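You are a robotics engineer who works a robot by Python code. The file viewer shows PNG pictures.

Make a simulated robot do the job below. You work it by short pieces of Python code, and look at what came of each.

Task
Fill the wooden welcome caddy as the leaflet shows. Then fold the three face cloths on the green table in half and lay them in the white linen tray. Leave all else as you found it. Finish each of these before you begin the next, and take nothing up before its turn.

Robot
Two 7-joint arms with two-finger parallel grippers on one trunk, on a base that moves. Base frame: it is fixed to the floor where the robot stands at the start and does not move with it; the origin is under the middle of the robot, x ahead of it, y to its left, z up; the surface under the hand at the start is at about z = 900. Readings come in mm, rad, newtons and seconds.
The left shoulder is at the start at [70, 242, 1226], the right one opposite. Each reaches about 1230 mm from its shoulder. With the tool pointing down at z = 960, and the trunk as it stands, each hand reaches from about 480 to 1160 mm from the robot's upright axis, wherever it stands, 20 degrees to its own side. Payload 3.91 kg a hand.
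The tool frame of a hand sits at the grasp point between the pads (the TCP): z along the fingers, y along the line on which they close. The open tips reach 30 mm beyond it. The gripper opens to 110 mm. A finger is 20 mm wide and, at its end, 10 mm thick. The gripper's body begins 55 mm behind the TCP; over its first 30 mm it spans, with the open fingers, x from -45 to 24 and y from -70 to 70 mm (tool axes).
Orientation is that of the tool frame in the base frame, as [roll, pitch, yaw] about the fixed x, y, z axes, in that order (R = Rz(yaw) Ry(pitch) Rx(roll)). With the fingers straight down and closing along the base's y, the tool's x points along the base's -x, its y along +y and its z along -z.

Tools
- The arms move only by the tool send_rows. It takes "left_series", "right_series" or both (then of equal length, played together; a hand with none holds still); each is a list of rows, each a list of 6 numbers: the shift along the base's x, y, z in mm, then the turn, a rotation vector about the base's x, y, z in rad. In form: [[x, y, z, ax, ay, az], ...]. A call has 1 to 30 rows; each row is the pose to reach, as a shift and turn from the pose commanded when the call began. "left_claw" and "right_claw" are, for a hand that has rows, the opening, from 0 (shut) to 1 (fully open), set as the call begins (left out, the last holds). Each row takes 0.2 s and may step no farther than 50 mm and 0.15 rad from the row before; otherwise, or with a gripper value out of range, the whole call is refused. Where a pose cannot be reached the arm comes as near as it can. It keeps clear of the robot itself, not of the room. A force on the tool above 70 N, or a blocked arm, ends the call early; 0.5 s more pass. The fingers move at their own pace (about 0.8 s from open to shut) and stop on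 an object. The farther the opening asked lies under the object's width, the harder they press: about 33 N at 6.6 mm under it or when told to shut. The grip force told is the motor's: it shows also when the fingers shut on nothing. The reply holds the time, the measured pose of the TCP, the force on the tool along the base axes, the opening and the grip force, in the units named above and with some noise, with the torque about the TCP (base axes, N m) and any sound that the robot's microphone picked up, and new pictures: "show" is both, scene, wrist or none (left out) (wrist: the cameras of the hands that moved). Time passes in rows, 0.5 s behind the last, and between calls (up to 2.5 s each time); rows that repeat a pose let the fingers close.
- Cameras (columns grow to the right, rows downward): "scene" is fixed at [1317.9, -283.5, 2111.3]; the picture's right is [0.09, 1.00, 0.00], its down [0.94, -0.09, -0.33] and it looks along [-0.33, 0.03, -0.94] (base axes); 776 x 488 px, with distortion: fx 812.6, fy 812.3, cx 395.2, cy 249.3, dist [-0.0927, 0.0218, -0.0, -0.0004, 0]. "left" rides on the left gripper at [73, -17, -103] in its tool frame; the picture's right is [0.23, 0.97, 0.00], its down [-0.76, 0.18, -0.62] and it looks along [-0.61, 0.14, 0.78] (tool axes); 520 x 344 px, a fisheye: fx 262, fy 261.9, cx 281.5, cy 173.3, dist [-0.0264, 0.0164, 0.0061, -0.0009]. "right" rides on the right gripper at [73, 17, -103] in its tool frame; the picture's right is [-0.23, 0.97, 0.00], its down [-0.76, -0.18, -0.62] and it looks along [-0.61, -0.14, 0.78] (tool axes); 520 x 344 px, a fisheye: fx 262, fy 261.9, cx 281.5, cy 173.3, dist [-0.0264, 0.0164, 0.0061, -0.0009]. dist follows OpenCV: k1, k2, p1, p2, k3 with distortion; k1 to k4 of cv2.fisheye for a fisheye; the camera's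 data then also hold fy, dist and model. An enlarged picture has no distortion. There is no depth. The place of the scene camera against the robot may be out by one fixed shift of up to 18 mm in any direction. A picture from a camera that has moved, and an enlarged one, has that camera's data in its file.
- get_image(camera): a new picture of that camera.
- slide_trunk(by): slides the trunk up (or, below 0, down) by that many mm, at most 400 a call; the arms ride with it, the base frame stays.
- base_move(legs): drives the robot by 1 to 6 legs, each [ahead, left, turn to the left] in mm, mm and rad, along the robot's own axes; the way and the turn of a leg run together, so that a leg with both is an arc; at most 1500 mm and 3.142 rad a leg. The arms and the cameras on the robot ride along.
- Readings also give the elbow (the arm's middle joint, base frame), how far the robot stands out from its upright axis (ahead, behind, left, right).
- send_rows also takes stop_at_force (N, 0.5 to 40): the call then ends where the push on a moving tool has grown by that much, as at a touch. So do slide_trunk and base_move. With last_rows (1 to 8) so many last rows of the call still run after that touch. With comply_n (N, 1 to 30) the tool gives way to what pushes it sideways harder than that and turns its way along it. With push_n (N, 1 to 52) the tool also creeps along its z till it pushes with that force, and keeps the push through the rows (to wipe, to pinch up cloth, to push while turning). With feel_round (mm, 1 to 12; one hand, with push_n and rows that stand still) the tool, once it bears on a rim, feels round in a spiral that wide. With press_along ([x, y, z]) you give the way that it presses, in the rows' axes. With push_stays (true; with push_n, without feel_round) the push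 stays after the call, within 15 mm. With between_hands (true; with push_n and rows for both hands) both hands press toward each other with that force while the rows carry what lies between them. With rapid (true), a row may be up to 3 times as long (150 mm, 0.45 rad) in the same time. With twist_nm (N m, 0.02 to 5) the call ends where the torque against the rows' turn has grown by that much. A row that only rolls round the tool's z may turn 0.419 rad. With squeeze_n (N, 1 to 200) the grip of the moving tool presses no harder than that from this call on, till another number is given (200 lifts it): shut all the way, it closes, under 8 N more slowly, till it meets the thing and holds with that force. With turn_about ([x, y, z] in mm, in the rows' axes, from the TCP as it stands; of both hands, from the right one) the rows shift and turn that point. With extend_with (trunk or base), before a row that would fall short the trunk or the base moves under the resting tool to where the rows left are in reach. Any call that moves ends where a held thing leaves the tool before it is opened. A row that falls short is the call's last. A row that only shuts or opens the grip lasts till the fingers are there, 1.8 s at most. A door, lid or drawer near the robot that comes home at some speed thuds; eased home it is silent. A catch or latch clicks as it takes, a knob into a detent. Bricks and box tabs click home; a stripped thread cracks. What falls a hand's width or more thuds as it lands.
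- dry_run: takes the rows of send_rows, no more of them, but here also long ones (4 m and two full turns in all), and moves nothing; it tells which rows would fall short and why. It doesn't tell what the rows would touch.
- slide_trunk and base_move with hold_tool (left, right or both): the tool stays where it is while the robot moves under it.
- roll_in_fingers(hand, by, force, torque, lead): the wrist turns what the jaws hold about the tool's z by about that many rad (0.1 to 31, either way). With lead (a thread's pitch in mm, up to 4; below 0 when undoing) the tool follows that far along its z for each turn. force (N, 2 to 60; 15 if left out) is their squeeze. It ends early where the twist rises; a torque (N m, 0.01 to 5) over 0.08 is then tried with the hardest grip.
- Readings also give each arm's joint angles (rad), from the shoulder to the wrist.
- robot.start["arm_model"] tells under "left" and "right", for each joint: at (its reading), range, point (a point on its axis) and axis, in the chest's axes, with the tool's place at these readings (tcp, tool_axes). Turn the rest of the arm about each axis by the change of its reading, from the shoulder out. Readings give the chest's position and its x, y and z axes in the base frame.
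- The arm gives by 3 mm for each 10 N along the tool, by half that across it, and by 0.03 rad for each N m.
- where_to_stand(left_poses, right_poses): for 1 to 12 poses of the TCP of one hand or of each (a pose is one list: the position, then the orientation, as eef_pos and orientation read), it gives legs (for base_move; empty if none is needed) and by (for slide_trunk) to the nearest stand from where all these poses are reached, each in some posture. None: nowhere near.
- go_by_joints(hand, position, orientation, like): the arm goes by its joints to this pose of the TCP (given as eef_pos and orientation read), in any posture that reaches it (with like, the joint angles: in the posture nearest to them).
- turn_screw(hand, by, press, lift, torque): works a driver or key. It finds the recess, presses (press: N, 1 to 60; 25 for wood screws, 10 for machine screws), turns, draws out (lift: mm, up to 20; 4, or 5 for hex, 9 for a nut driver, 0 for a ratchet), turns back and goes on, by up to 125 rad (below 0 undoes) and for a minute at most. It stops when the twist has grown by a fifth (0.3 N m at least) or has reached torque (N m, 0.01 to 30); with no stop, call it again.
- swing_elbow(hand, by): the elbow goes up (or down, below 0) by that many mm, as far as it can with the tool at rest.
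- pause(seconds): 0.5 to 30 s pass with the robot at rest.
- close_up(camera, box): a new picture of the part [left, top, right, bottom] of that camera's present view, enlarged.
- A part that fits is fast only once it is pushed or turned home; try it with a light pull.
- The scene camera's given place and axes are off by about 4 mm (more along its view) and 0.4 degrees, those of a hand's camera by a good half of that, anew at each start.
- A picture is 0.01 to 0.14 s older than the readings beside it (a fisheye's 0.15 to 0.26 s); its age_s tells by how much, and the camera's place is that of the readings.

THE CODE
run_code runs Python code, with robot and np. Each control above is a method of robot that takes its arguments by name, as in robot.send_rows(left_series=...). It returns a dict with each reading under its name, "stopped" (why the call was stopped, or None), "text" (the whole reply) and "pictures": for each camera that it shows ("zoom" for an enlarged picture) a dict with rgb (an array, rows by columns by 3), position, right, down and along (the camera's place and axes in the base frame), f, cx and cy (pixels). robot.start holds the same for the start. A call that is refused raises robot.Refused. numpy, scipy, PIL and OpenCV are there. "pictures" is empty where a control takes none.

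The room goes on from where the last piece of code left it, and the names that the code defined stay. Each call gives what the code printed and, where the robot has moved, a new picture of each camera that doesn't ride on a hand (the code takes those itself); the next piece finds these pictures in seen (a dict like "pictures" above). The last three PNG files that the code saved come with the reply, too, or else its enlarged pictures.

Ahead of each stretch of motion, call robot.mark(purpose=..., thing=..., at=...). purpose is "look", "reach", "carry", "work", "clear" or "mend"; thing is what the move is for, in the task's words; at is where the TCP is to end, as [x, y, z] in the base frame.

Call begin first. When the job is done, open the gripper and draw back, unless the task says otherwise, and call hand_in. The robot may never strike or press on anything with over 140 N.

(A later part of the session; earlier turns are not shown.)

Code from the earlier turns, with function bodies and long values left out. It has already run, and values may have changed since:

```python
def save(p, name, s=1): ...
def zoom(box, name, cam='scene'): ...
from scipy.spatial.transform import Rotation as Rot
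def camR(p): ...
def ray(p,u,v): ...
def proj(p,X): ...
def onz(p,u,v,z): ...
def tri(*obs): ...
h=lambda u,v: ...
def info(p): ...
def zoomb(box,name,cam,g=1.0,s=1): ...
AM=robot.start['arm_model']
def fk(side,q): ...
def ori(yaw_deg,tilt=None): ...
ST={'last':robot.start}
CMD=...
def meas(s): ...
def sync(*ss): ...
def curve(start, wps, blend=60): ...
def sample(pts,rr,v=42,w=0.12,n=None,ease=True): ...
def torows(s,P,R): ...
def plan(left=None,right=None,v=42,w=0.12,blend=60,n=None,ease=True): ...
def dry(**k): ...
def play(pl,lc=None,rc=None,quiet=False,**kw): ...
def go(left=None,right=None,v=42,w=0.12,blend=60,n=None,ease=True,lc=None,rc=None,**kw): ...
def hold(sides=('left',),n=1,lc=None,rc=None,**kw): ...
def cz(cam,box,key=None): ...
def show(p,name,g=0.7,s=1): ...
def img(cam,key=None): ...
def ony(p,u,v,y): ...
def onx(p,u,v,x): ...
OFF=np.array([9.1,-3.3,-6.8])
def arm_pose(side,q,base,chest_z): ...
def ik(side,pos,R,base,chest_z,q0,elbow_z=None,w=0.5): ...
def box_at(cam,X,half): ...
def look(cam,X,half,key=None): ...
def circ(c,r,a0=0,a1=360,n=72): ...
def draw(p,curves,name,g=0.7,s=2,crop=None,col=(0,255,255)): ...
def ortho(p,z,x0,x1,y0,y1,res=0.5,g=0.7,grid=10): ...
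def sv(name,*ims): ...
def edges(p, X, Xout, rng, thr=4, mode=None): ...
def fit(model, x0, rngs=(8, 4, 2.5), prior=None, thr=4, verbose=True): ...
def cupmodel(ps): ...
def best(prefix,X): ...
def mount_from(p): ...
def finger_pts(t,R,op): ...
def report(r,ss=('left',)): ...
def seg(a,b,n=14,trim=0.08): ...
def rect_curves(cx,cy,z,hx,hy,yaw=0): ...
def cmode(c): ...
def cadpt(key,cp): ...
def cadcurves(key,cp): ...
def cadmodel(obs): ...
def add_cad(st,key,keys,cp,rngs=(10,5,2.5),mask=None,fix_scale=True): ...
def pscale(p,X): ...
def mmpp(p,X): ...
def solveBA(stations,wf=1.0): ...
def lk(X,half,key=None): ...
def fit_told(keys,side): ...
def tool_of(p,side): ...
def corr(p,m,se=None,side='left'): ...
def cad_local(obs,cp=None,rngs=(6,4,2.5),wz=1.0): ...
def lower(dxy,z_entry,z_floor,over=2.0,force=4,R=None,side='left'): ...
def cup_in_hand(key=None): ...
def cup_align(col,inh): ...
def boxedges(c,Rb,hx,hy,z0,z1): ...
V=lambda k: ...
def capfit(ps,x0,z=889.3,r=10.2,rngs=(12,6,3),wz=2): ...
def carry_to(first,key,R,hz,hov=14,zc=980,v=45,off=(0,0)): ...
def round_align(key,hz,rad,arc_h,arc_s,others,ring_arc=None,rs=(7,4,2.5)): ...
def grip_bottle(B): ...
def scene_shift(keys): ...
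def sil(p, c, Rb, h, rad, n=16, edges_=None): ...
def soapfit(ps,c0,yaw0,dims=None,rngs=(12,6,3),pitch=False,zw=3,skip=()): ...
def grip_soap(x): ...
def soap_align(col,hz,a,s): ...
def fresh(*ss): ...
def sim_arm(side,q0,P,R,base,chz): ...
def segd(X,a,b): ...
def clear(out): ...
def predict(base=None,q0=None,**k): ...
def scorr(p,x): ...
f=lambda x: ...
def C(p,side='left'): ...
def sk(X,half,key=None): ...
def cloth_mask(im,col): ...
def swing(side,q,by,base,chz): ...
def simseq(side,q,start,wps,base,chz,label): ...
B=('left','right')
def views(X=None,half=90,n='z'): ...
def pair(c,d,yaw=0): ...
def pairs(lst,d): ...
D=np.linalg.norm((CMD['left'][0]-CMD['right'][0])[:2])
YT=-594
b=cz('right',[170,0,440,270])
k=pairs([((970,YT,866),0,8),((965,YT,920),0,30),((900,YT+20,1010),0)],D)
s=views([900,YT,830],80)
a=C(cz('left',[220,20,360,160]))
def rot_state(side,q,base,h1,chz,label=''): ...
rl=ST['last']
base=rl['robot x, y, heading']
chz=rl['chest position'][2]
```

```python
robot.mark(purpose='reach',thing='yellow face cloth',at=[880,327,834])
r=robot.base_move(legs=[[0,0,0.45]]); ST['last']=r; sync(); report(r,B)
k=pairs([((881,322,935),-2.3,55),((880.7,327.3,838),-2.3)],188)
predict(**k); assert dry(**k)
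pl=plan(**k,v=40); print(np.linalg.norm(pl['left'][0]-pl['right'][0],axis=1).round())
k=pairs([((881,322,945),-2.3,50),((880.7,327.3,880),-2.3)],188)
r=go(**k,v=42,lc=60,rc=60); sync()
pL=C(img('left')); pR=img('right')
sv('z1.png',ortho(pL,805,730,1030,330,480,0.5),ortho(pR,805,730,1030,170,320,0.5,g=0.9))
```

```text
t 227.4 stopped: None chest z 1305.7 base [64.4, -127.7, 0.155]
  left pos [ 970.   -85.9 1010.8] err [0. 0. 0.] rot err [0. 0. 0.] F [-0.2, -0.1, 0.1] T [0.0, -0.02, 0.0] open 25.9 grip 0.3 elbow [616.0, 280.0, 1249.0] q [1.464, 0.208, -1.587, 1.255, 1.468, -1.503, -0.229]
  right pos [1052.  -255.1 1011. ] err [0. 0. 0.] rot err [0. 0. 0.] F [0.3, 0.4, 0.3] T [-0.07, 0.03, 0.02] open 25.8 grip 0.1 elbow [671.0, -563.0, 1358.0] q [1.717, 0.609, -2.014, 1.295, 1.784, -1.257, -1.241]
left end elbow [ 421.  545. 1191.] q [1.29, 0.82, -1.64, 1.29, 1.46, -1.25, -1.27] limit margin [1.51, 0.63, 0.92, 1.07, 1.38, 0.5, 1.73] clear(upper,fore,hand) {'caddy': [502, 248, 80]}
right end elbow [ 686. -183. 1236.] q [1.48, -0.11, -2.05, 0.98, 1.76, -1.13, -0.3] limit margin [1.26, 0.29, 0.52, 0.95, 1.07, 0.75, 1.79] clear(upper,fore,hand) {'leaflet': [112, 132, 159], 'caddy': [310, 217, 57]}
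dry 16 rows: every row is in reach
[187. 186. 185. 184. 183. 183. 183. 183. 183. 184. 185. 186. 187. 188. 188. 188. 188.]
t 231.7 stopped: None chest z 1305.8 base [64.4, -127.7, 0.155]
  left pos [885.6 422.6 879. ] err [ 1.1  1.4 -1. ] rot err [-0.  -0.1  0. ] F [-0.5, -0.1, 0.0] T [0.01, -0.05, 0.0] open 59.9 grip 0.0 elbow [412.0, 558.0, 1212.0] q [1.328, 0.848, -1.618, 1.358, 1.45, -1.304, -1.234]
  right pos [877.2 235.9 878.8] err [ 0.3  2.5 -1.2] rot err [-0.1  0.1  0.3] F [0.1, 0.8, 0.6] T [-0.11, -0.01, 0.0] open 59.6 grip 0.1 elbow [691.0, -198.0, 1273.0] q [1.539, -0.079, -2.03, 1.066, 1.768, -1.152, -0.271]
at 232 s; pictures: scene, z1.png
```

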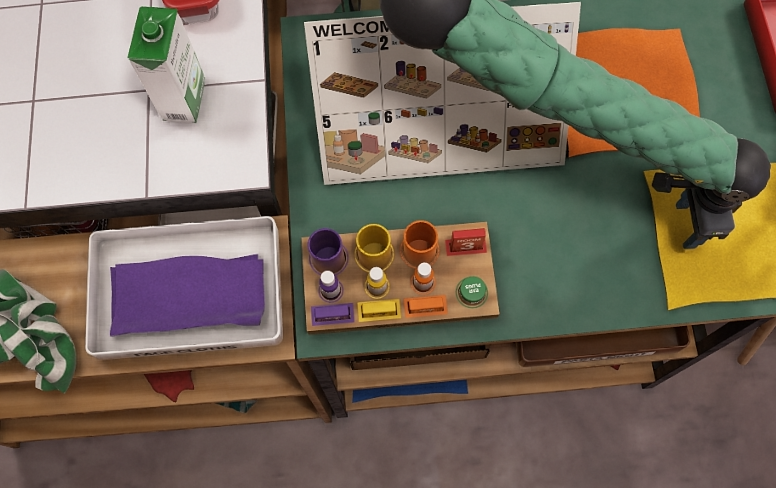

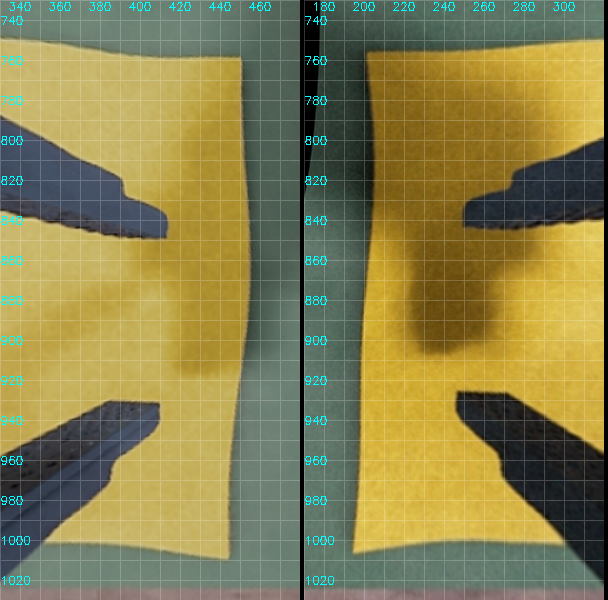

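```python
def pinch(k,thing,at):
    go(**k,v=22,quiet=True); sync()
    robot.mark(purpose='work',thing=thing,at=list(at))
    r=hold(B,n=4,push_n=7); sync()
    r=hold(B,n=8,lc=0,rc=0,push_n=7,squeeze_n=20); sync()
    assert 2.5<r['left_opening']<10 and 2.5<r['right_opening']<10
    return r
r=pinch(pairs([((881.7,328,837.5),-2)],188),'yellow face cloth',[882,328,833])
D=np.linalg.norm((CMD['left'][0]-CMD['right'][0])[:2])
k=pairs([((881.7,328,985),-2,55),((850,190,1082),8)],D)
predict(**k); assert dry(**k)
r=go(**k,v=27); sync()
views([860,180,1000],100)
a=cz('left',[180,40,400,260]); b=cz('right',[170,40,390,260]); sv('z3.png',draw(a,[],None,s=1.5),draw(b,[],None,g=0.8,s=1.5))
```

```text
t 234.6 stopped: None chest z 1306.0 base [64.4, -127.7, 0.155]
  left pos [883.4 422.5 833.6] err [-0.1  0.  -3.7] rot err [-0.  -0.1  0. ] F [-0.5, 0.0, 6.8] T [0.02, 0.0, -0.01] open 59.9 grip 0.2 elbow [417.0, 550.0, 1194.0] q [1.286, 0.824, -1.637, 1.311, 1.443, -1.248, -1.241]
  right pos [878.1 234.3 833.7] err [ 0.3  0.  -4.8] rot err [0. 0. 0.] F [-0.2, 0.0, 6.2] T [-0.04, -0.01, 0.01] open 59.6 grip 0.1 elbow [686.0, -190.0, 1238.0] q [1.473, -0.096, -2.035, 1.005, 1.733, -1.131, -0.293]
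t 238.8 stopped: None chest z 1305.9 base [64.4, -127.7, 0.155]
  left pos [885.3 421.6 834.7] err [ 1.9 -0.9  1.1] rot err [ 0.1 -0.   0. ] F [2.1, -3.2, 6.4] T [-0.03, -0.09, -0.03] open 6.4 grip 24.6 elbow [418.0, 549.0, 1193.0] q [1.285, 0.82, -1.632, 1.307, 1.442, -1.25, -1.243]
  right pos [877.5 234.4 833.5] err [-0.6  0.1 -0.2] rot err [ 0.3 -0.1 -0.3] F [-0.1, 1.8, 7.1] T [0.01, -0.04, 0.0] open 4.5 grip 21.2 elbow [686.0, -192.0, 1237.0] q [1.471, -0.093, -2.028, 1.011, 1.726, -1.127, -0.286]
left end elbow [ 417.  562. 1286.] q [1.52, 0.86, -1.56, 1.68, 1.54, -1.55, -0.77] limit margin [1.44, 1.23, 0.94, 0.83, 1.32, 0.45, 1.74] clear(upper,fore,hand) {}
right end elbow [ 709. -363. 1403.] q [1.78, 0.23, -1.92, 1.48, 1.81, -1.29, -0.38] limit margin [1.18, 0.3, 0.55, 0.96, 1.05, 0.71, 2.63] clear(upper,fore,hand) {'leaflet': [114, 136, 165]}
dry 10 rows: every row is in reach
t 242.1 stopped: None chest z 1305.7 base [64.4, -127.7, 0.155]
  left pos [ 835.5  283.4 1078.7] err [-1.5  0.6 -3.3] rot err [-0.5  0.  -0.1] F [0.2, -2.9, -0.5] T [-0.05, -0.05, -0.07] open 6.2 grip 23.4 elbow [413.0, 567.0, 1287.0] q [1.518, 0.871, -1.548, 1.71, 1.531, -1.546, -0.745]
  right pos [ 863.3   97.8 1079.7] err [ 0.3  0.6 -2.3] rot err [-0.3 -0.1  0. ] F [-0.6, 3.1, 0.1] T [0.01, -0.01, -0.06] open 4.3 grip 20.1 elbow [705.0, -368.0, 1410.0] q [1.791, 0.239, -1.929, 1.503, 1.801, -1.286, -0.365]
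at 243 s; pictures: scene, z2.png, z1.png, z3.png
```

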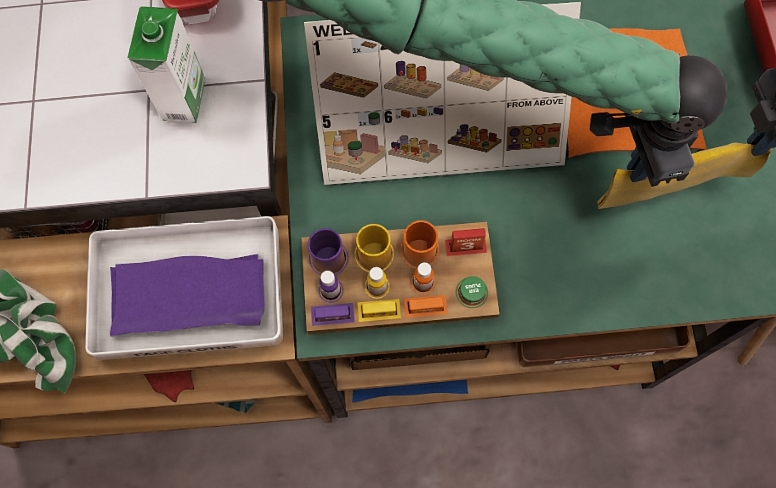

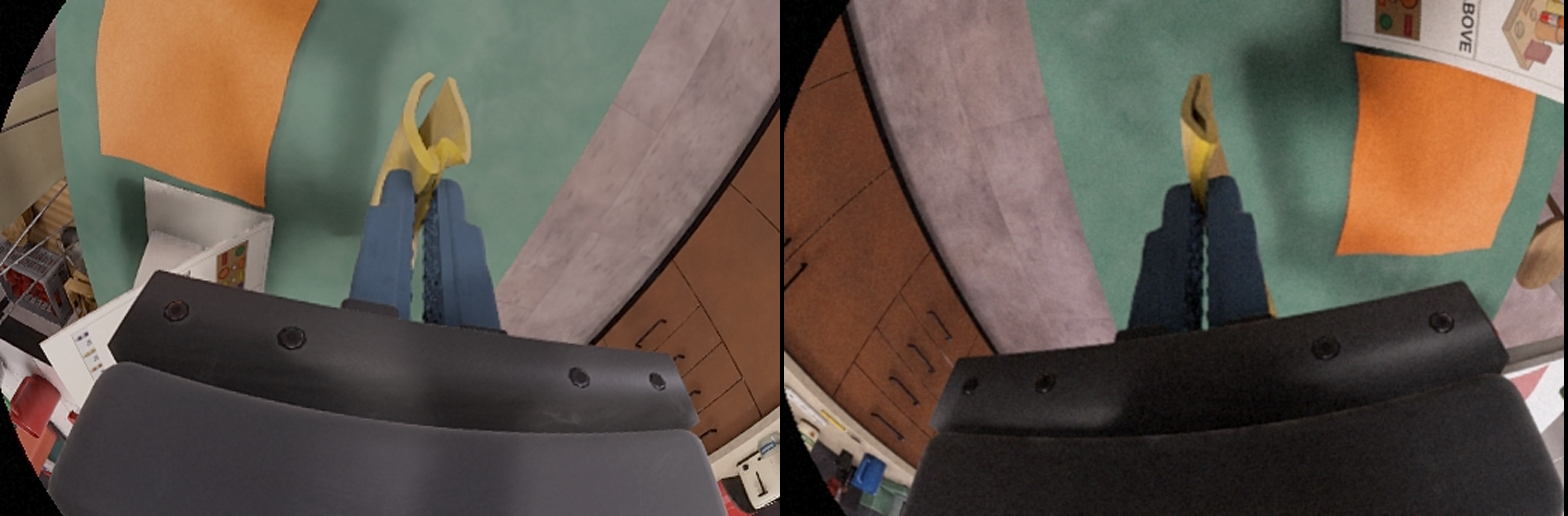

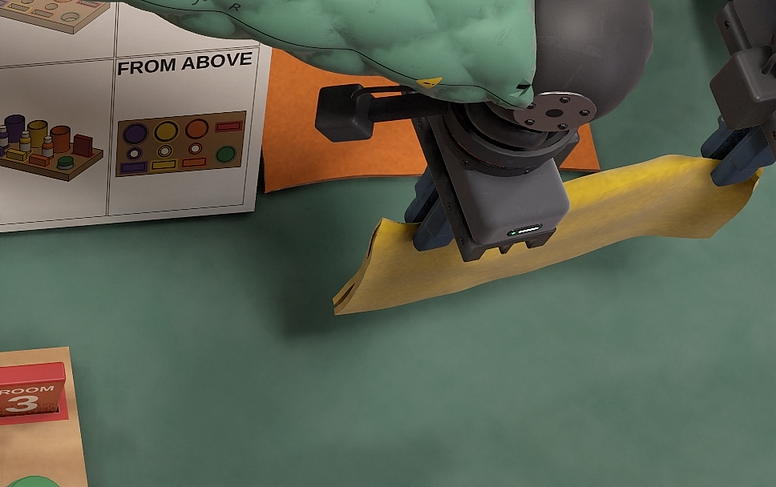

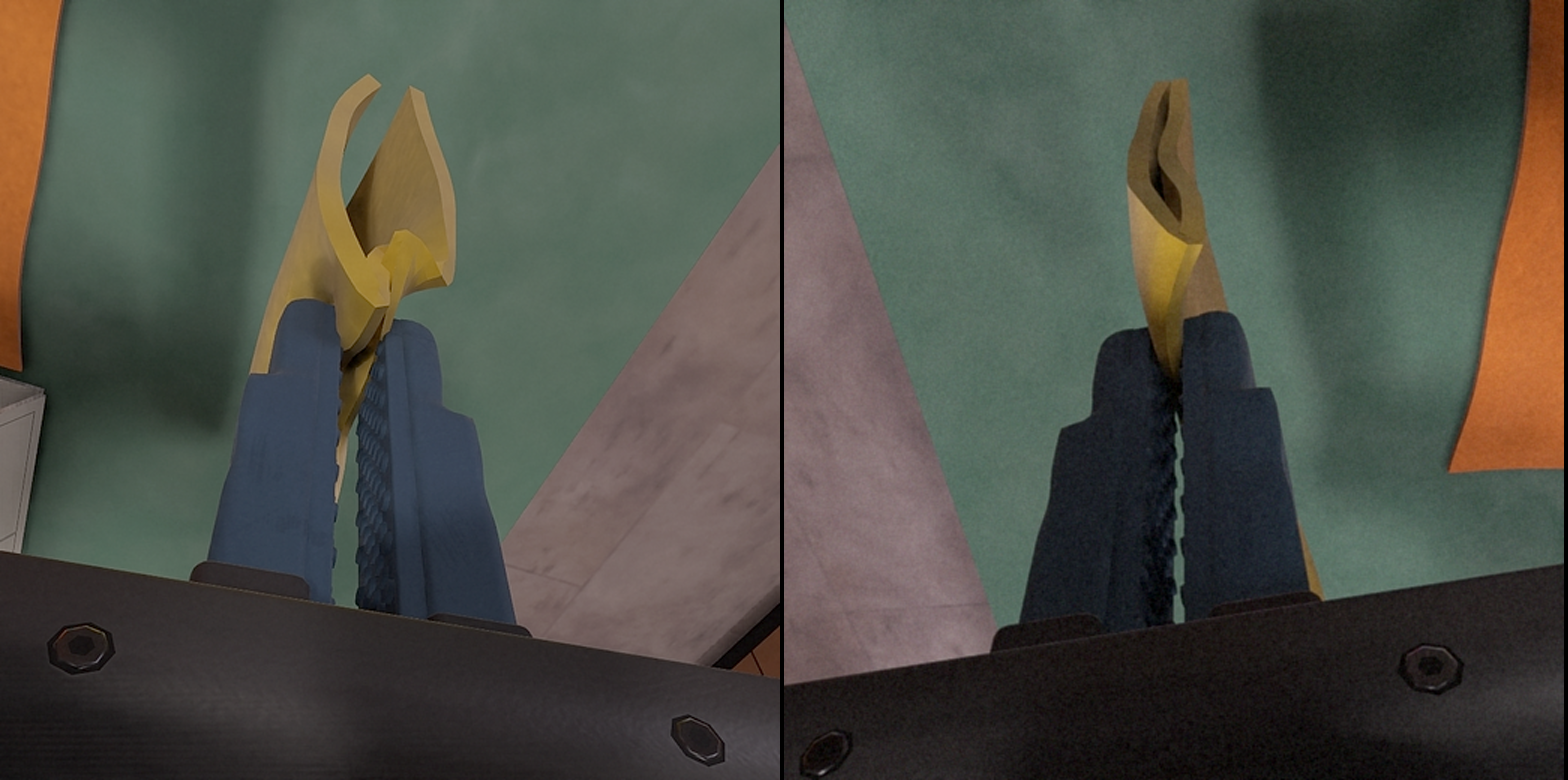

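```python
robot.mark(purpose='carry',thing='yellow face cloth',at=[950,YT,857])
r=robot.base_move(legs=[[4,0,-0.45]]); ST['last']=r; sync(); report(r,B)
D=np.linalg.norm((CMD['left'][0]-CMD['right'][0])[:2])-1.0; print(D)
k=pairs([((875,YT+25,1078),0,70),((838,YT,1020),0,25),((834,YT,978),0)],D)
predict(**k); assert dry(**k)
r=go(**k,v=38); sync()
s=views([850,YT,900],95)
a=C(cz('left',[180,0,400,220])); b=cz('right',[170,0,390,220]); sv('z3.png',draw(a,[],None,g=0.9,s=1.5),draw(b,[],None,g=1.0,s=1.5))
```

```text
t 244.4 stopped: None chest z 1305.7 base [70.2, -129.4, -0.295]
  left pos [ 941.1  -88.4 1078.6] err [0. 0. 0.] rot err [0. 0. 0.] F [-1.1, -2.8, -0.4] T [-0.05, -0.01, 0.09] open 6.2 grip 23.5 elbow [683.0, 349.0, 1288.0] q [1.518, 0.871, -1.55, 1.71, 1.529, -1.55, -0.742]
  right pos [ 884.8 -267.3 1080.4] err [0. 0. 0.] rot err [0. 0. 0.] F [0.9, 3.1, 0.4] T [0.02, -0.01, 0.07] open 4.5 grip 20.3 elbow [541.0, -621.0, 1411.0] q [1.791, 0.237, -1.929, 1.504, 1.799, -1.288, -0.365]
186.54972673933707
left end elbow [ 742.   -7. 1224.] q [1.43, 0.2, -1.61, 1.36, 1.45, -1.47, -0.1] limit margin [1.45, 0.6, 0.95, 0.82, 1.33, 0.44, 2.27] clear(upper,fore,hand) {'leaflet': [109, 166, 174], 'carton': [473, 138, 117], 'counter': [475, 218, 48], 'caddy': [290, 228, 118]}
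right end elbow [ 381. -828. 1337.] q [1.69, 0.73, -2.01, 1.46, 1.71, -1.22, -1.18] limit margin [1.18, 0.64, 0.55, 1.0, 1.06, 0.68, 1.82] clear(upper,fore,hand) {'carton': [217, 96, 118], 'counter': [360, 218, 48]}
dry 14 rows: every row is in reach
t 248.8 stopped: None chest z 1304.4 base [70.2, -129.4, -0.295]
  left pos [ 832.6 -504.7  977.8] err [-1.4 -4.  -0.2] rot err [0.2 0.1 0. ] F [-0.4, -2.3, -0.5] T [-0.02, -0.05, -0.08] open 6.2 grip 23.3 elbow [738.0, -7.0, 1231.0] q [1.435, 0.192, -1.614, 1.365, 1.445, -1.471, -0.089]
  right pos [ 832.5 -691.1  977.2] err [-1.5 -3.8 -0.8] rot err [ 0.1 -0.3 -0. ] F [-0.1, 2.2, 0.2] T [0.03, 0.0, -0.06] open 4.3 grip 20.2 elbow [368.0, -828.0, 1343.0] q [1.7, 0.744, -2.016, 1.473, 1.696, -1.213, -1.182]
at 250 s; pictures: scene, z2.png, z1.png, z3.png
```

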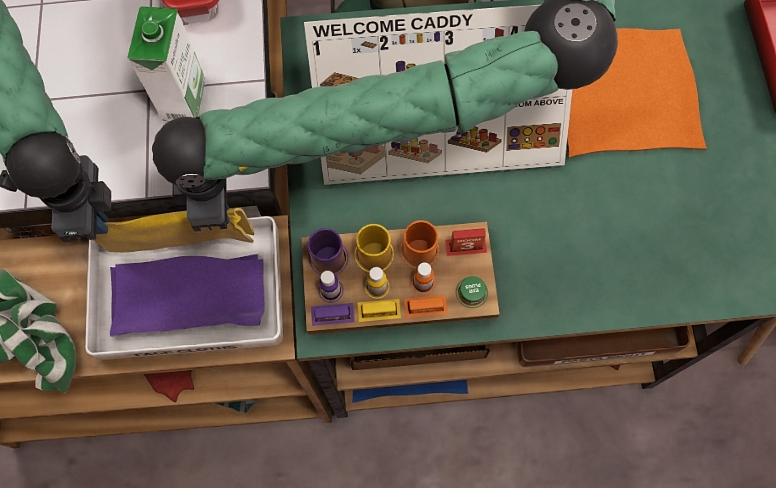

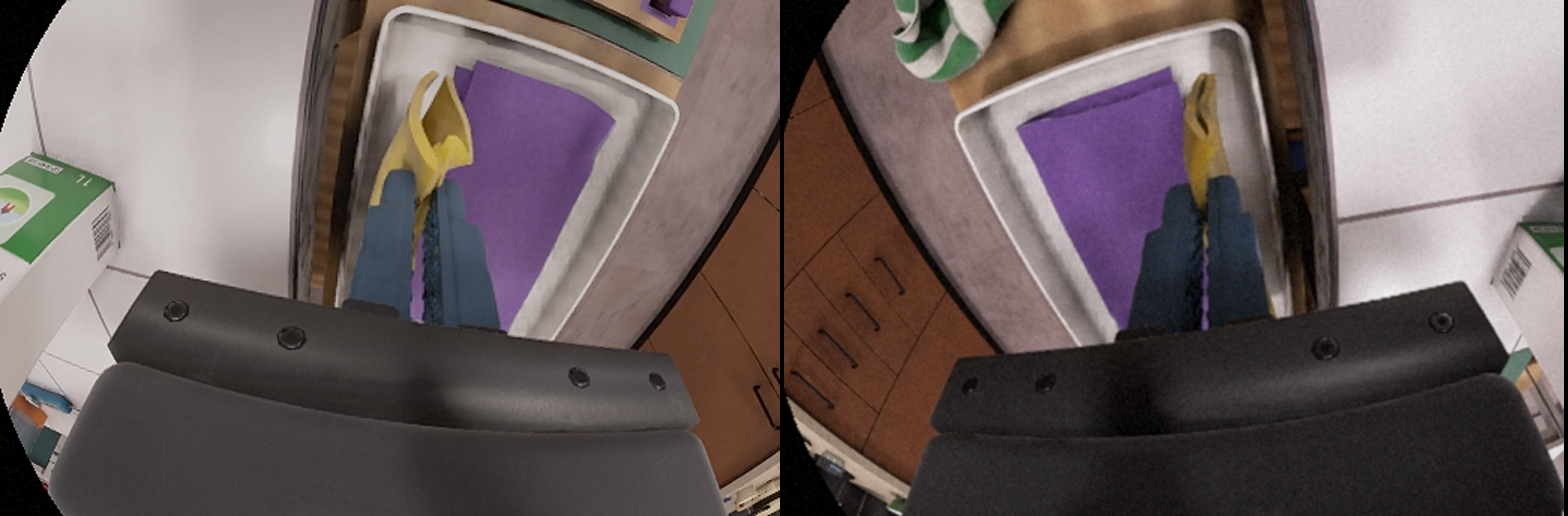

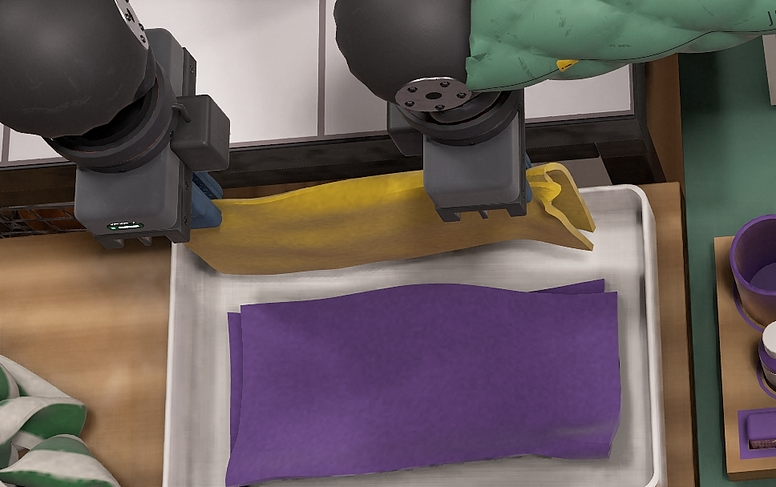

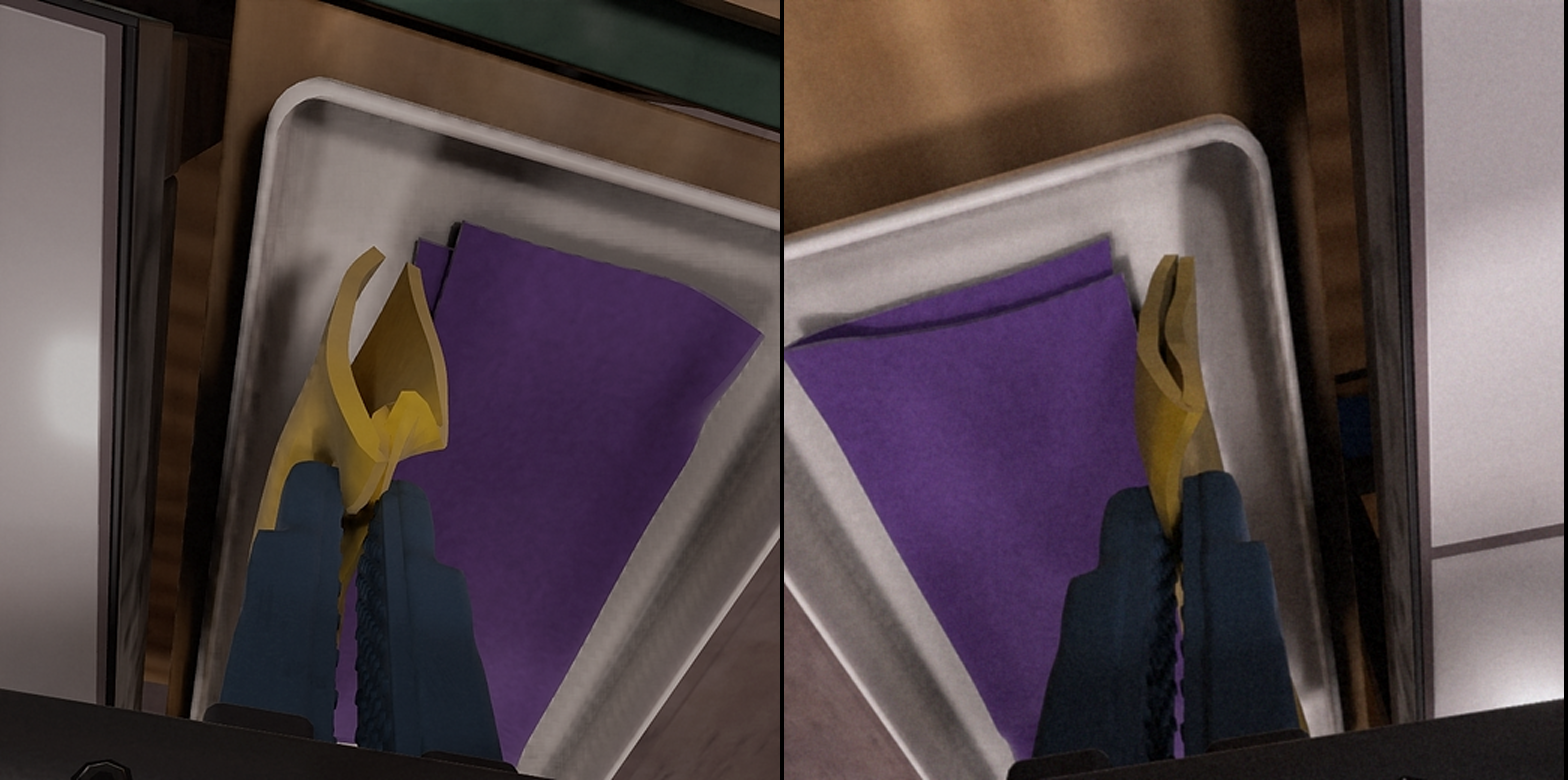

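```python
k=pairs([((831,YT,960),0,8),((840,YT,948),0,8),((892,YT,904),0,40),((949,YT,860),0)],D-1)
r=go(**k,v=15); sync()
s=views([900,YT,830],80)
a=C(cz('left',[130,0,400,270])); b=cz('right',[170,0,440,270]); sv('z3.png',draw(a,[],None,g=0.9,s=1.5),draw(b,[],None,g=1.0,s=1.5))
```

```text
t 253.1 stopped: None chest z 1305.9 base [70.2, -129.4, -0.295]
  left pos [ 949.4 -501.6  860.9] err [ 0.4 -0.4  0.9] rot err [ 0.1  0.1 -0.1] F [-0.8, -1.3, 0.2] T [-0.02, -0.04, -0.08] open 6.2 grip 23.6 elbow [714.0, -62.0, 1174.0] q [1.328, 0.08, -1.637, 0.93, 1.417, -1.353, -0.401]
  right pos [ 949.6 -687.1  860.1] err [ 0.6 -0.3  0.1] rot err [ 0.4  0.4 -0. ] F [0.2, 1.6, 1.0] T [-0.02, 0.11, -0.03] open 4.5 grip 20.8 elbow [477.0, -729.0, 1252.0] q [1.491, 0.473, -1.972, 0.974, 1.765, -1.164, -1.389]
at 253 s; pictures: scene, z2.png, z1.png, z3.png
```

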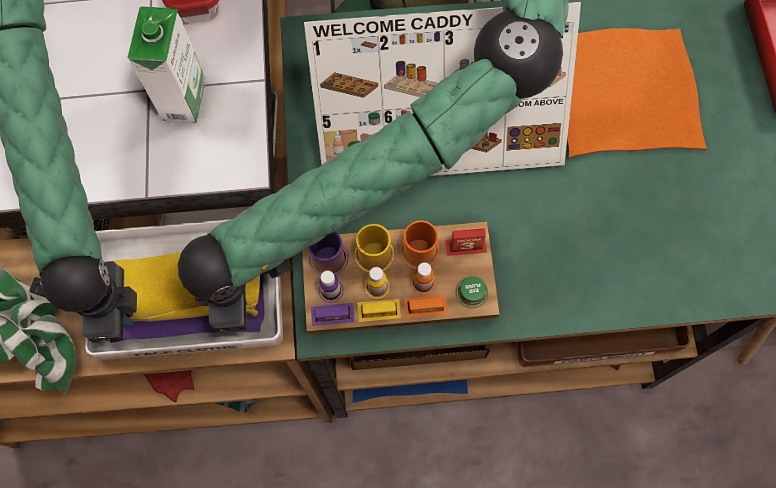

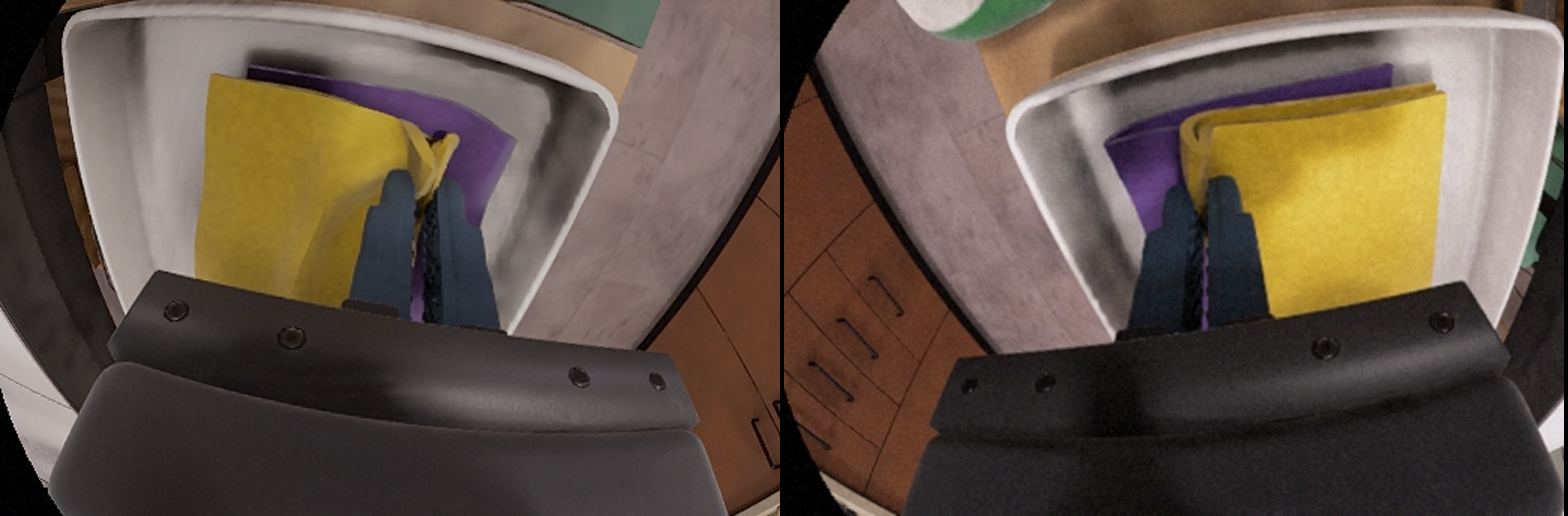

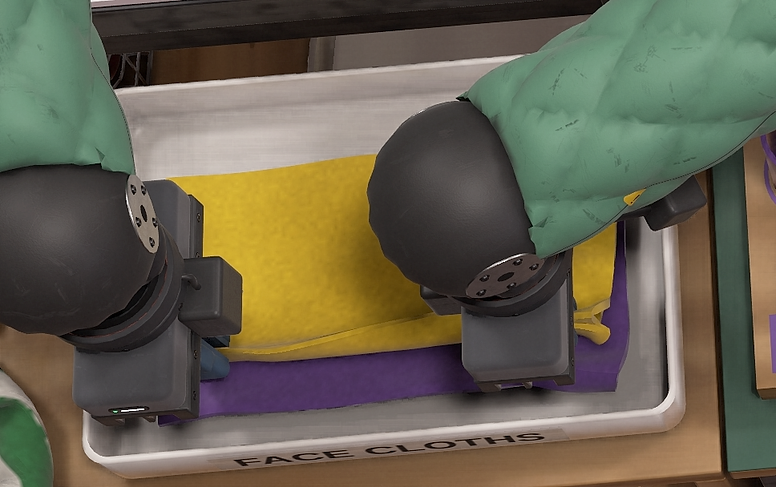

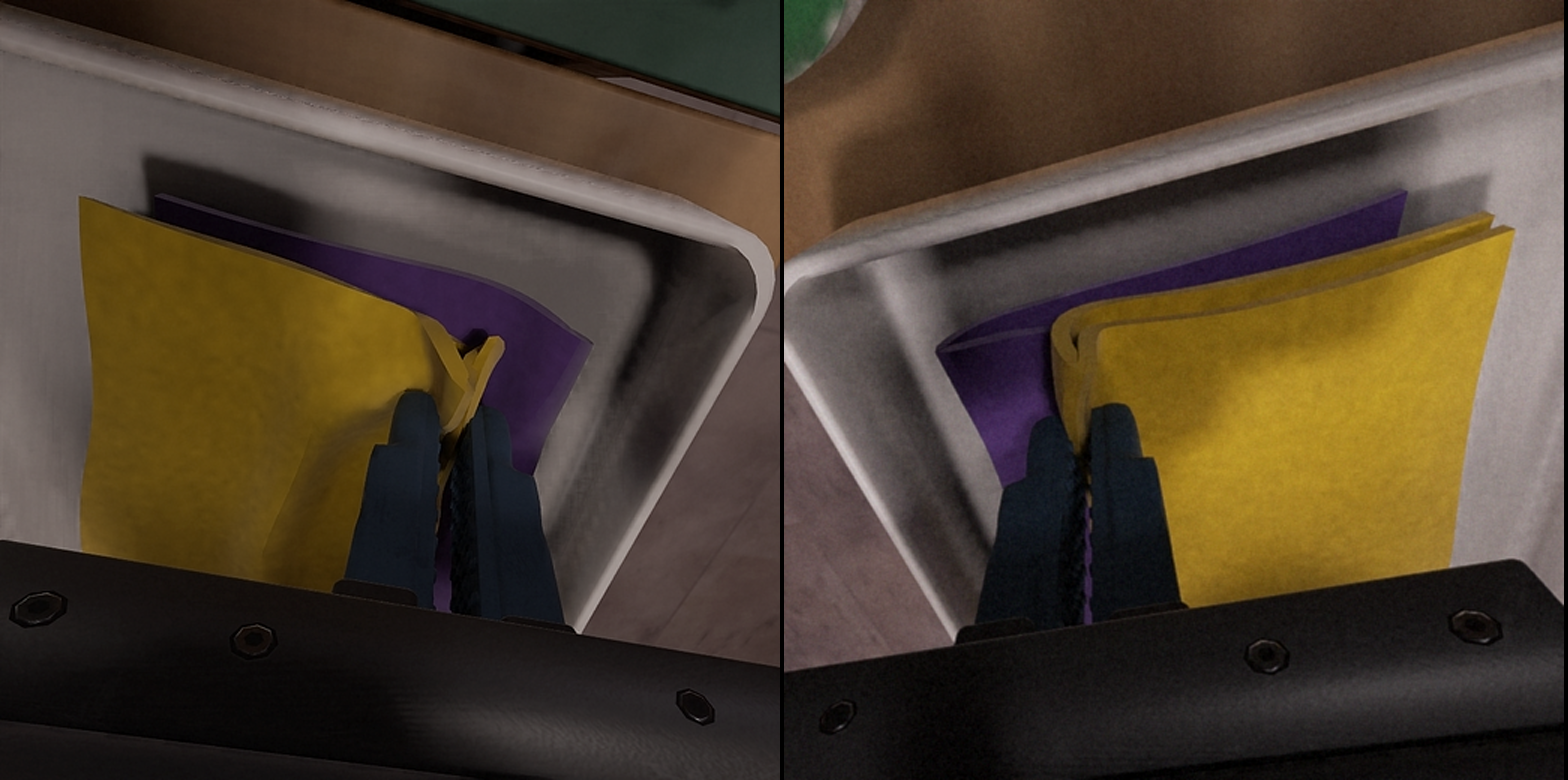

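```python
robot.mark(purpose='clear',thing='yellow face cloth',at=[900,YT,1010])
k=pairs([((960,YT,863),0)],D-1)
r=go(**k,n=3,ease=False,lc=28,rc=28,quiet=True); sync()
k=pairs([((968,YT,877),0,8),((963,YT,930),0,30),((880,YT+20,1020),0)],D)
r=go(**k,v=32); sync()
s=views([900,YT,830],80)
a=C(cz('left',[220,20,360,160])); b=cz('right',[200,0,360,160]); sv('z3.png',draw(a,[],None,g=0.9,s=1.5),draw(b,[],None,g=1.0,s=1.5))
```

```text
t 256.9 stopped: None chest z 1305.8 base [70.2, -129.4, -0.295]
  left pos [ 880.2 -480.6 1019.4] err [ 0.2  0.1 -0.6] rot err [ 0.4 -0.2  0.4] F [-0.4, 0.0, -0.5] T [0.01, -0.05, 0.0] open 28.1 grip 0.1 elbow [743.0, 9.0, 1254.0] q [1.473, 0.223, -1.588, 1.319, 1.475, -1.508, -0.168]
  right pos [ 880.  -667.1 1019.6] err [ 0.   0.2 -0.4] rot err [-0.4 -0.1 -0. ] F [0.2, 0.5, 0.7] T [-0.08, 0.02, 0.0] open 28.6 grip 0.0 elbow [405.0, -799.0, 1358.0] q [1.717, 0.658, -1.981, 1.375, 1.737, -1.276, -1.196]
at 257 s; pictures: scene, z2.png, z1.png, z3.png
```

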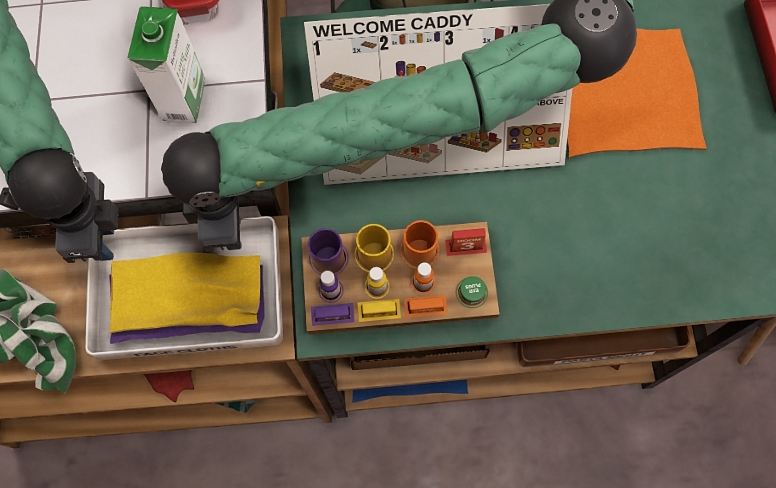

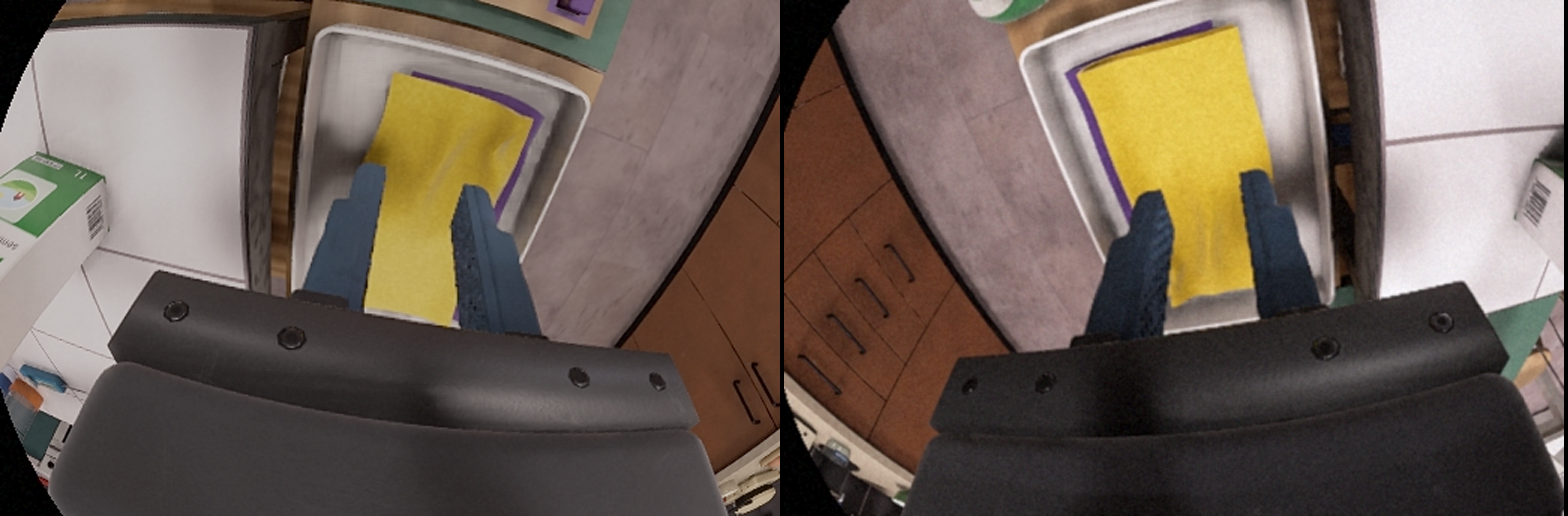

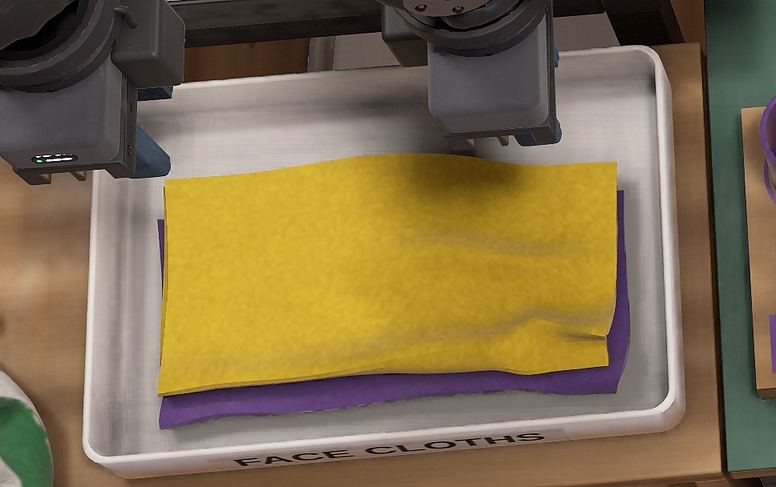

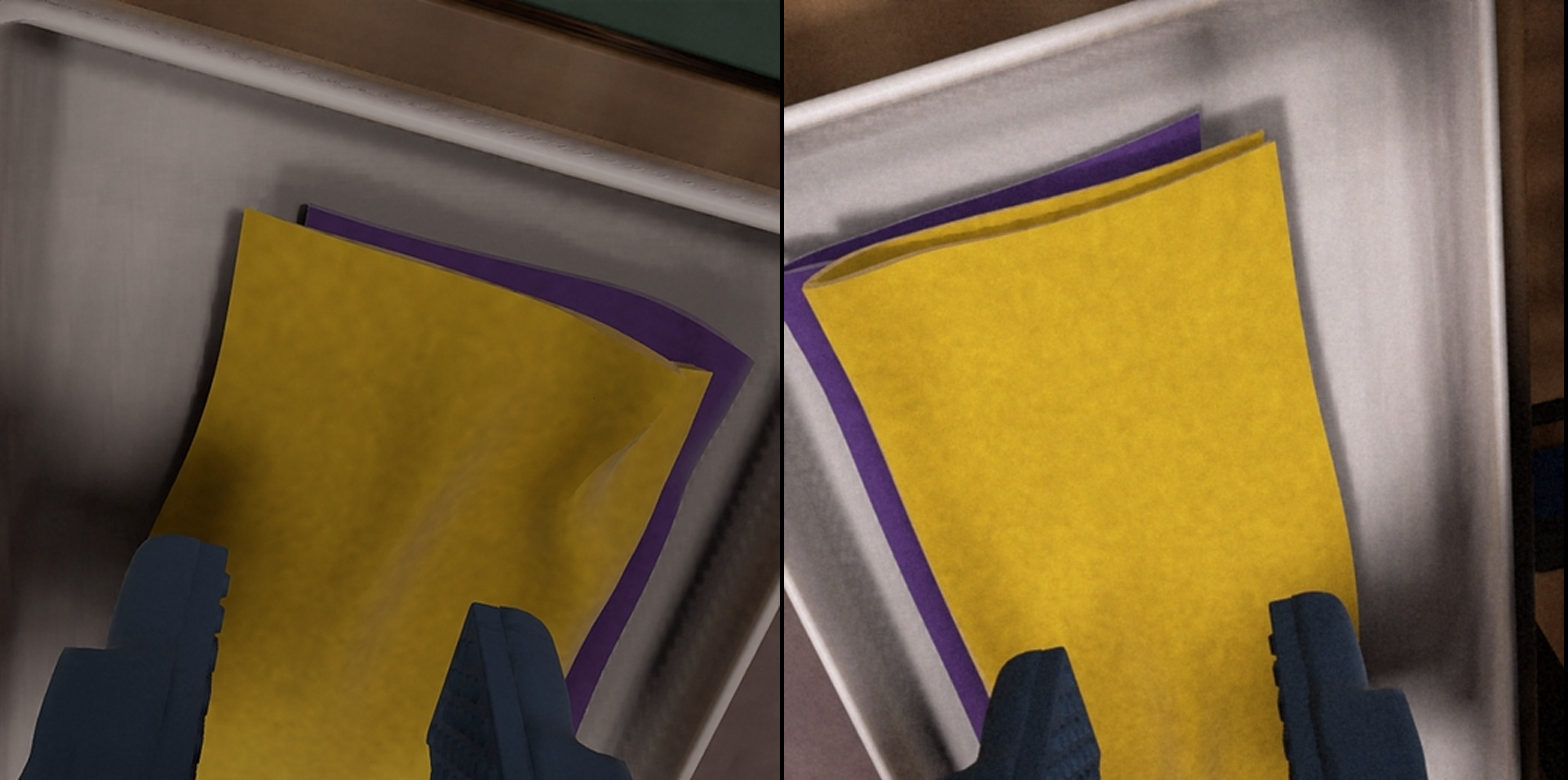

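```python
sv('z1.png',ortho(V('L6_pbot'),805,440,500,50,110,0.2),ortho(V('L10_psoap'),805,440,500,240,350,0.2),ortho(V('L20_psoap'),805,440,500,240,350,0.2))
rl=ST['last']; base=rl['robot x, y, heading']; chz=rl['chest position'][2]
for h1 in (0.2,0.35,0.5):
    print('heading',h1); b1=[base[0],base[1],h1]
    k1=pairs([((790,230,1000),60,120),((600,215,960),91,45),((584,202.5,834),91)],188)
    k2=pairs([((590,208,930),91,50),((650,240,1030),85,80),((830,170,1082),25)],188)
    for side in B:
        q=np.array(rl[side+'_joint angles']); st_=rot_state(side,q,base,h1,chz)
        q,st_=simseq(side,q,st_,k1[side],b1,chz,'orange')
        print('    q',np.round(q,2).tolist())
        q,st_=simseq(side,q,st_,k2[side],b1,chz,'lift')
        st_=rot_state(side,q,b1,base[2],chz,'back')
```

```text
heading 0.2
  turn  left [ 948.  -57. 1023.] {'counter': [500, 272, 103], 'caddy': [316, 261, 95]}
  orange left elbow [ 258.  622. 1175.] margin [1.5, 0.66, 0.8, 0.12, 1.39, 0.5, 1.84] err 0 {'leaflet': [229, 99, 73], 'caddy': [541, 265, 96]}
    q [1.13, 1.08, -1.76, 2.32, 1.01, -1.31, 1.16]
  lift left elbow [ 397.  571. 1284.] margin [1.45, 1.25, 0.81, 0.11, 1.33, 0.45, 1.85] err 0 {'leaflet': [415, 100, 73]}
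  turn back left [ 887. -133. 1082.] {}
  turn  right [1037. -222. 1025.] {'counter': [350, 274, 104], 'caddy': [449, 267, 98]}
  orange right elbow [ 720. -241. 1252.] margin [1.25, 0.45, 0.53, 0.9, 1.13, 0.73, 1.56] err 0 {'leaflet': [128, 42, 58], 'caddy': [311, 237, 87]}
    q [1.51, 0.05, -2.03, 1.58, 1.5, -1.11, -1.4]
  lift right elbow [ 725. -380. 1401.] margin [1.18, 0.46, 0.55, 0.89, 1.07, 0.71, 1.56] err 0 {'leaflet': [136, 50, 59]}
  turn back right [ 876. -321. 1082.] {}
heading 0.35
  turn  left [ 927.   74. 1023.] {'counter': [500, 272, 103], 'caddy': [316, 261, 95]}
  orange left elbow [ 231.  612. 1152.] margin [1.5, 0.66, 0.81, 0.19, 1.39, 0.5, 1.9] err 0 {'leaflet': [295, 98, 73]}
    q [1.16, 0.9, -1.76, 2.26, 1.04, -1.36, 1.1]
  lift left elbow [ 385.  554. 1282.] margin [1.44, 1.04, 0.82, 0.19, 1.33, 0.45, 1.9] err 0 {'leaflet': [429, 99, 73]}
  turn back left [ 877. -255. 1082.] {}
  turn  right [1040.  -76. 1025.] {'counter': [350, 274, 104], 'caddy': [409, 267, 98]}
  orange right elbow [ 755. -232. 1262.] margin [1.25, 0.62, 0.52, 0.8, 1.13, 0.73, 1.63] err 0 {'leaflet': [137, 49, 58], 'caddy': [310, 233, 101]}
    q [1.53, 0.22, -2.05, 1.68, 1.47, -1.09, -1.32]
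  lift right elbow [ 754. -387. 1407.] margin [1.15, 0.63, 0.53, 0.79, 1.09, 0.72, 1.63] err 0 {'leaflet': [145, 57, 59]}
  turn back right [ 838. -439. 1082.] {}
heading 0.5
  turn  left [ 887.  199. 1023.] {'counter': [500, 272, 103], 'caddy': [316, 261, 95]}
  orange left elbow [ 205.  598. 1136.] margin [1.5, 0.66, 0.81, 0.27, 1.39, 0.5, 1.96] err 0 {'leaflet': [366, 97, 73]}
    q [1.19, 0.73, -1.76, 2.18, 1.07, -1.39, 1.04]
  lift left elbow [ 369.  531. 1282.] margin [1.44, 0.84, 0.82, 0.26, 1.33, 0.45, 1.95] err 0 {'leaflet': [438, 98, 73]}
  turn back left [ 849. -374. 1082.] {}
  turn  right [1021.   68. 1025.] {'counter': [350, 274, 104], 'caddy': [395, 267, 98]}
  orange right elbow [ 787. -222. 1270.] margin [1.25, 0.8, 0.49, 0.7, 1.13, 0.74, 1.69] err 0 {'leaflet': [145, 55, 58]}
    q [1.54, 0.4, -2.07, 1.77, 1.43, -1.07, -1.24]
  lift right elbow [ 779. -394. 1406.] margin [1.12, 0.8, 0.5, 0.69, 1.12, 0.71, 1.69] err 0 {'leaflet': [152, 63, 59]}
  turn back right [ 783. -550. 1082.] {'carton': [194, 136, 65]}
at 257 s; pictures: z1.png
```

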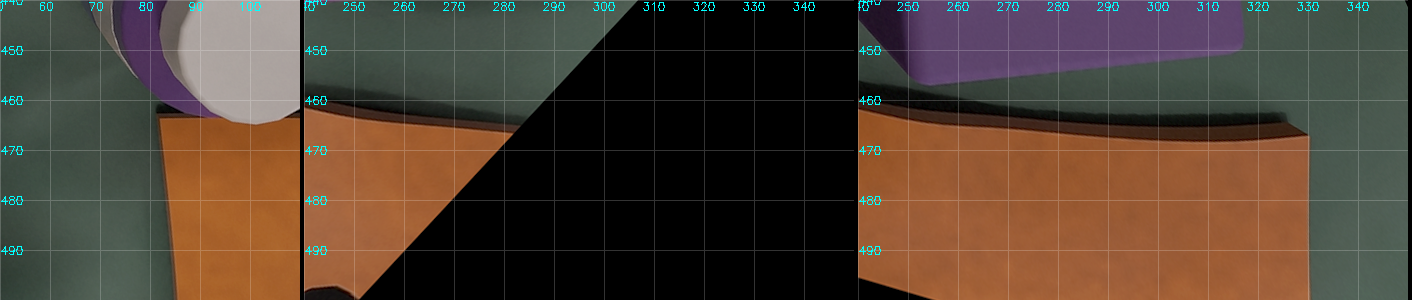

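```python
def plan_pair(lst,d,v=36,w=0.10):
    l,r_=CMD['left'],CMD['right']; c0=(l[0]+r_[0])/2; u=l[0]-r_[0]; y0=np.degrees(np.arctan2(-u[0],u[1])); d0=np.linalg.norm(u[:2])
    Rz=lambda y:Rot.from_euler('z',y,degrees=True)
    P,R=sample(*curve((c0,Rz(y0)),[(x[0],Rz(x[1]))+tuple(x[2:]) for x in lst]),v,w); ys=R.as_euler('zyx',degrees=True)[:,0]; n=len(P); out={}
    for j,s in enumerate(B):
        p0_,R0p=pair(c0,d0,y0)[j]; dp=CMD[s][0]-p0_; dr=(CMD[s][1]*R0p.inv()).as_rotvec(); PP=[];RR_=[]
        for i in range(n):
            f=(i+1)/n; p_,R_=pair(P[i],d0+(d-d0)*f,ys[i])[j]; PP.append(p_+dp*(1-f)); RR_.append(Rot.from_rotvec(dr*(1-f))*R_)
        out[s]=(np.array(PP),Rot.concatenate(RR_))
    return out
def check(pl):
    r=ST['last']
    for s,(P,R) in pl.items():
        out=sim_arm(s,r[s+'_joint angles'],P,R,r['robot x, y, heading'],r['chest position'][2]); Q=np.array([o[0] for o in out]); lo,hi=np.array(AM[s]['range']).T
        print(s,len(P),'rows, max step',np.linalg.norm(np.diff(np.vstack([CMD[s][0],P]),axis=0),axis=1).max().round(),'margin',np.round(np.minimum(Q-lo,hi-Q).min(0),2).tolist(),clear(out))
    t=robot.dry_run(**{s+'_series':torows(s,P,R) for s,(P,R) in pl.items()})['text']; print(t); return t=='every row is in reach'
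robot.mark(purpose='reach',thing='orange face cloth',at=[587,203,834])
r=robot.base_move(legs=[[0,0,0.645]]); ST['last']=r; sync(); report(r,B)
pl=plan_pair([((780,235,1000),66,120),((595,212,960),88.8,45),((587,203,882),88.8)],188)
assert check(pl)
r=play(pl,lc=60,rc=60); sync()
pL=C(img('left')); pR=img('right')
sv('z1.png',ortho(pL,805,440,600,50,360,0.5),ortho(pR,805,580,740,50,360,0.5,g=0.9))
```

```text
t 259.4 stopped: None chest z 1305.9 base [72.6, -128.9, 0.339]
  left pos [ 932.1   71.9 1019.4] err [0. 0. 0.] rot err [0. 0. 0.] F [-0.4, -0.3, -0.3] T [0.03, -0.04, 0.0] open 28.1 grip 0.1 elbow [530.0, 384.0, 1254.0] q [1.473, 0.223, -1.587, 1.319, 1.477, -1.508, -0.169]
  right pos [1043.   -78.  1020.1] err [0. 0. 0.] rot err [0. 0. 0.] F [-0.2, 0.6, 0.4] T [-0.09, -0.04, 0.0] open 28.6 grip 0.0 elbow [741.0, -467.0, 1358.0] q [1.717, 0.658, -1.981, 1.377, 1.737, -1.276, -1.196]
left 18 rows, max step 36.0 margin [1.5, 0.66, 0.84, 0.17, 1.38, 0.5, 1.93] {'leaflet': [290, 99, 71]}
right 18 rows, max step 35.0 margin [1.26, 0.63, 0.55, 0.78, 1.12, 0.73, 1.67] {'leaflet': [158, 70, 56], 'caddy': [338, 263, 99]}
every row is in reach
t 264.2 stopped: None chest z 1306.4 base [72.6, -129.1, 0.337]
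  left pos [493.6 204.8 881.6] err [ 0.6 -0.2 -0.4] rot err [-0.1 -0.1 -0.1] F [-0.4, -0.4, -0.2] T [0.05, -0.04, 0.0] open 60.1 grip 0.1 elbow [233.0, 621.0, 1173.0] q [1.201, 0.92, -1.709, 2.306, 1.1, -1.41, 1.079]
  right pos [681.  200.7 881.2] err [ 0.  -0.3 -0.8] rot err [ 0.   0.1 -0.2] F [-0.1, 0.3, 0.4] T [-0.04, -0.03, 0.0] open 59.5 grip 0.0 elbow [754.0, -250.0, 1294.0] q [1.576, 0.251, -2.018, 1.731, 1.491, -1.127, -1.279]
at 264 s; pictures: scene, z1.png
```

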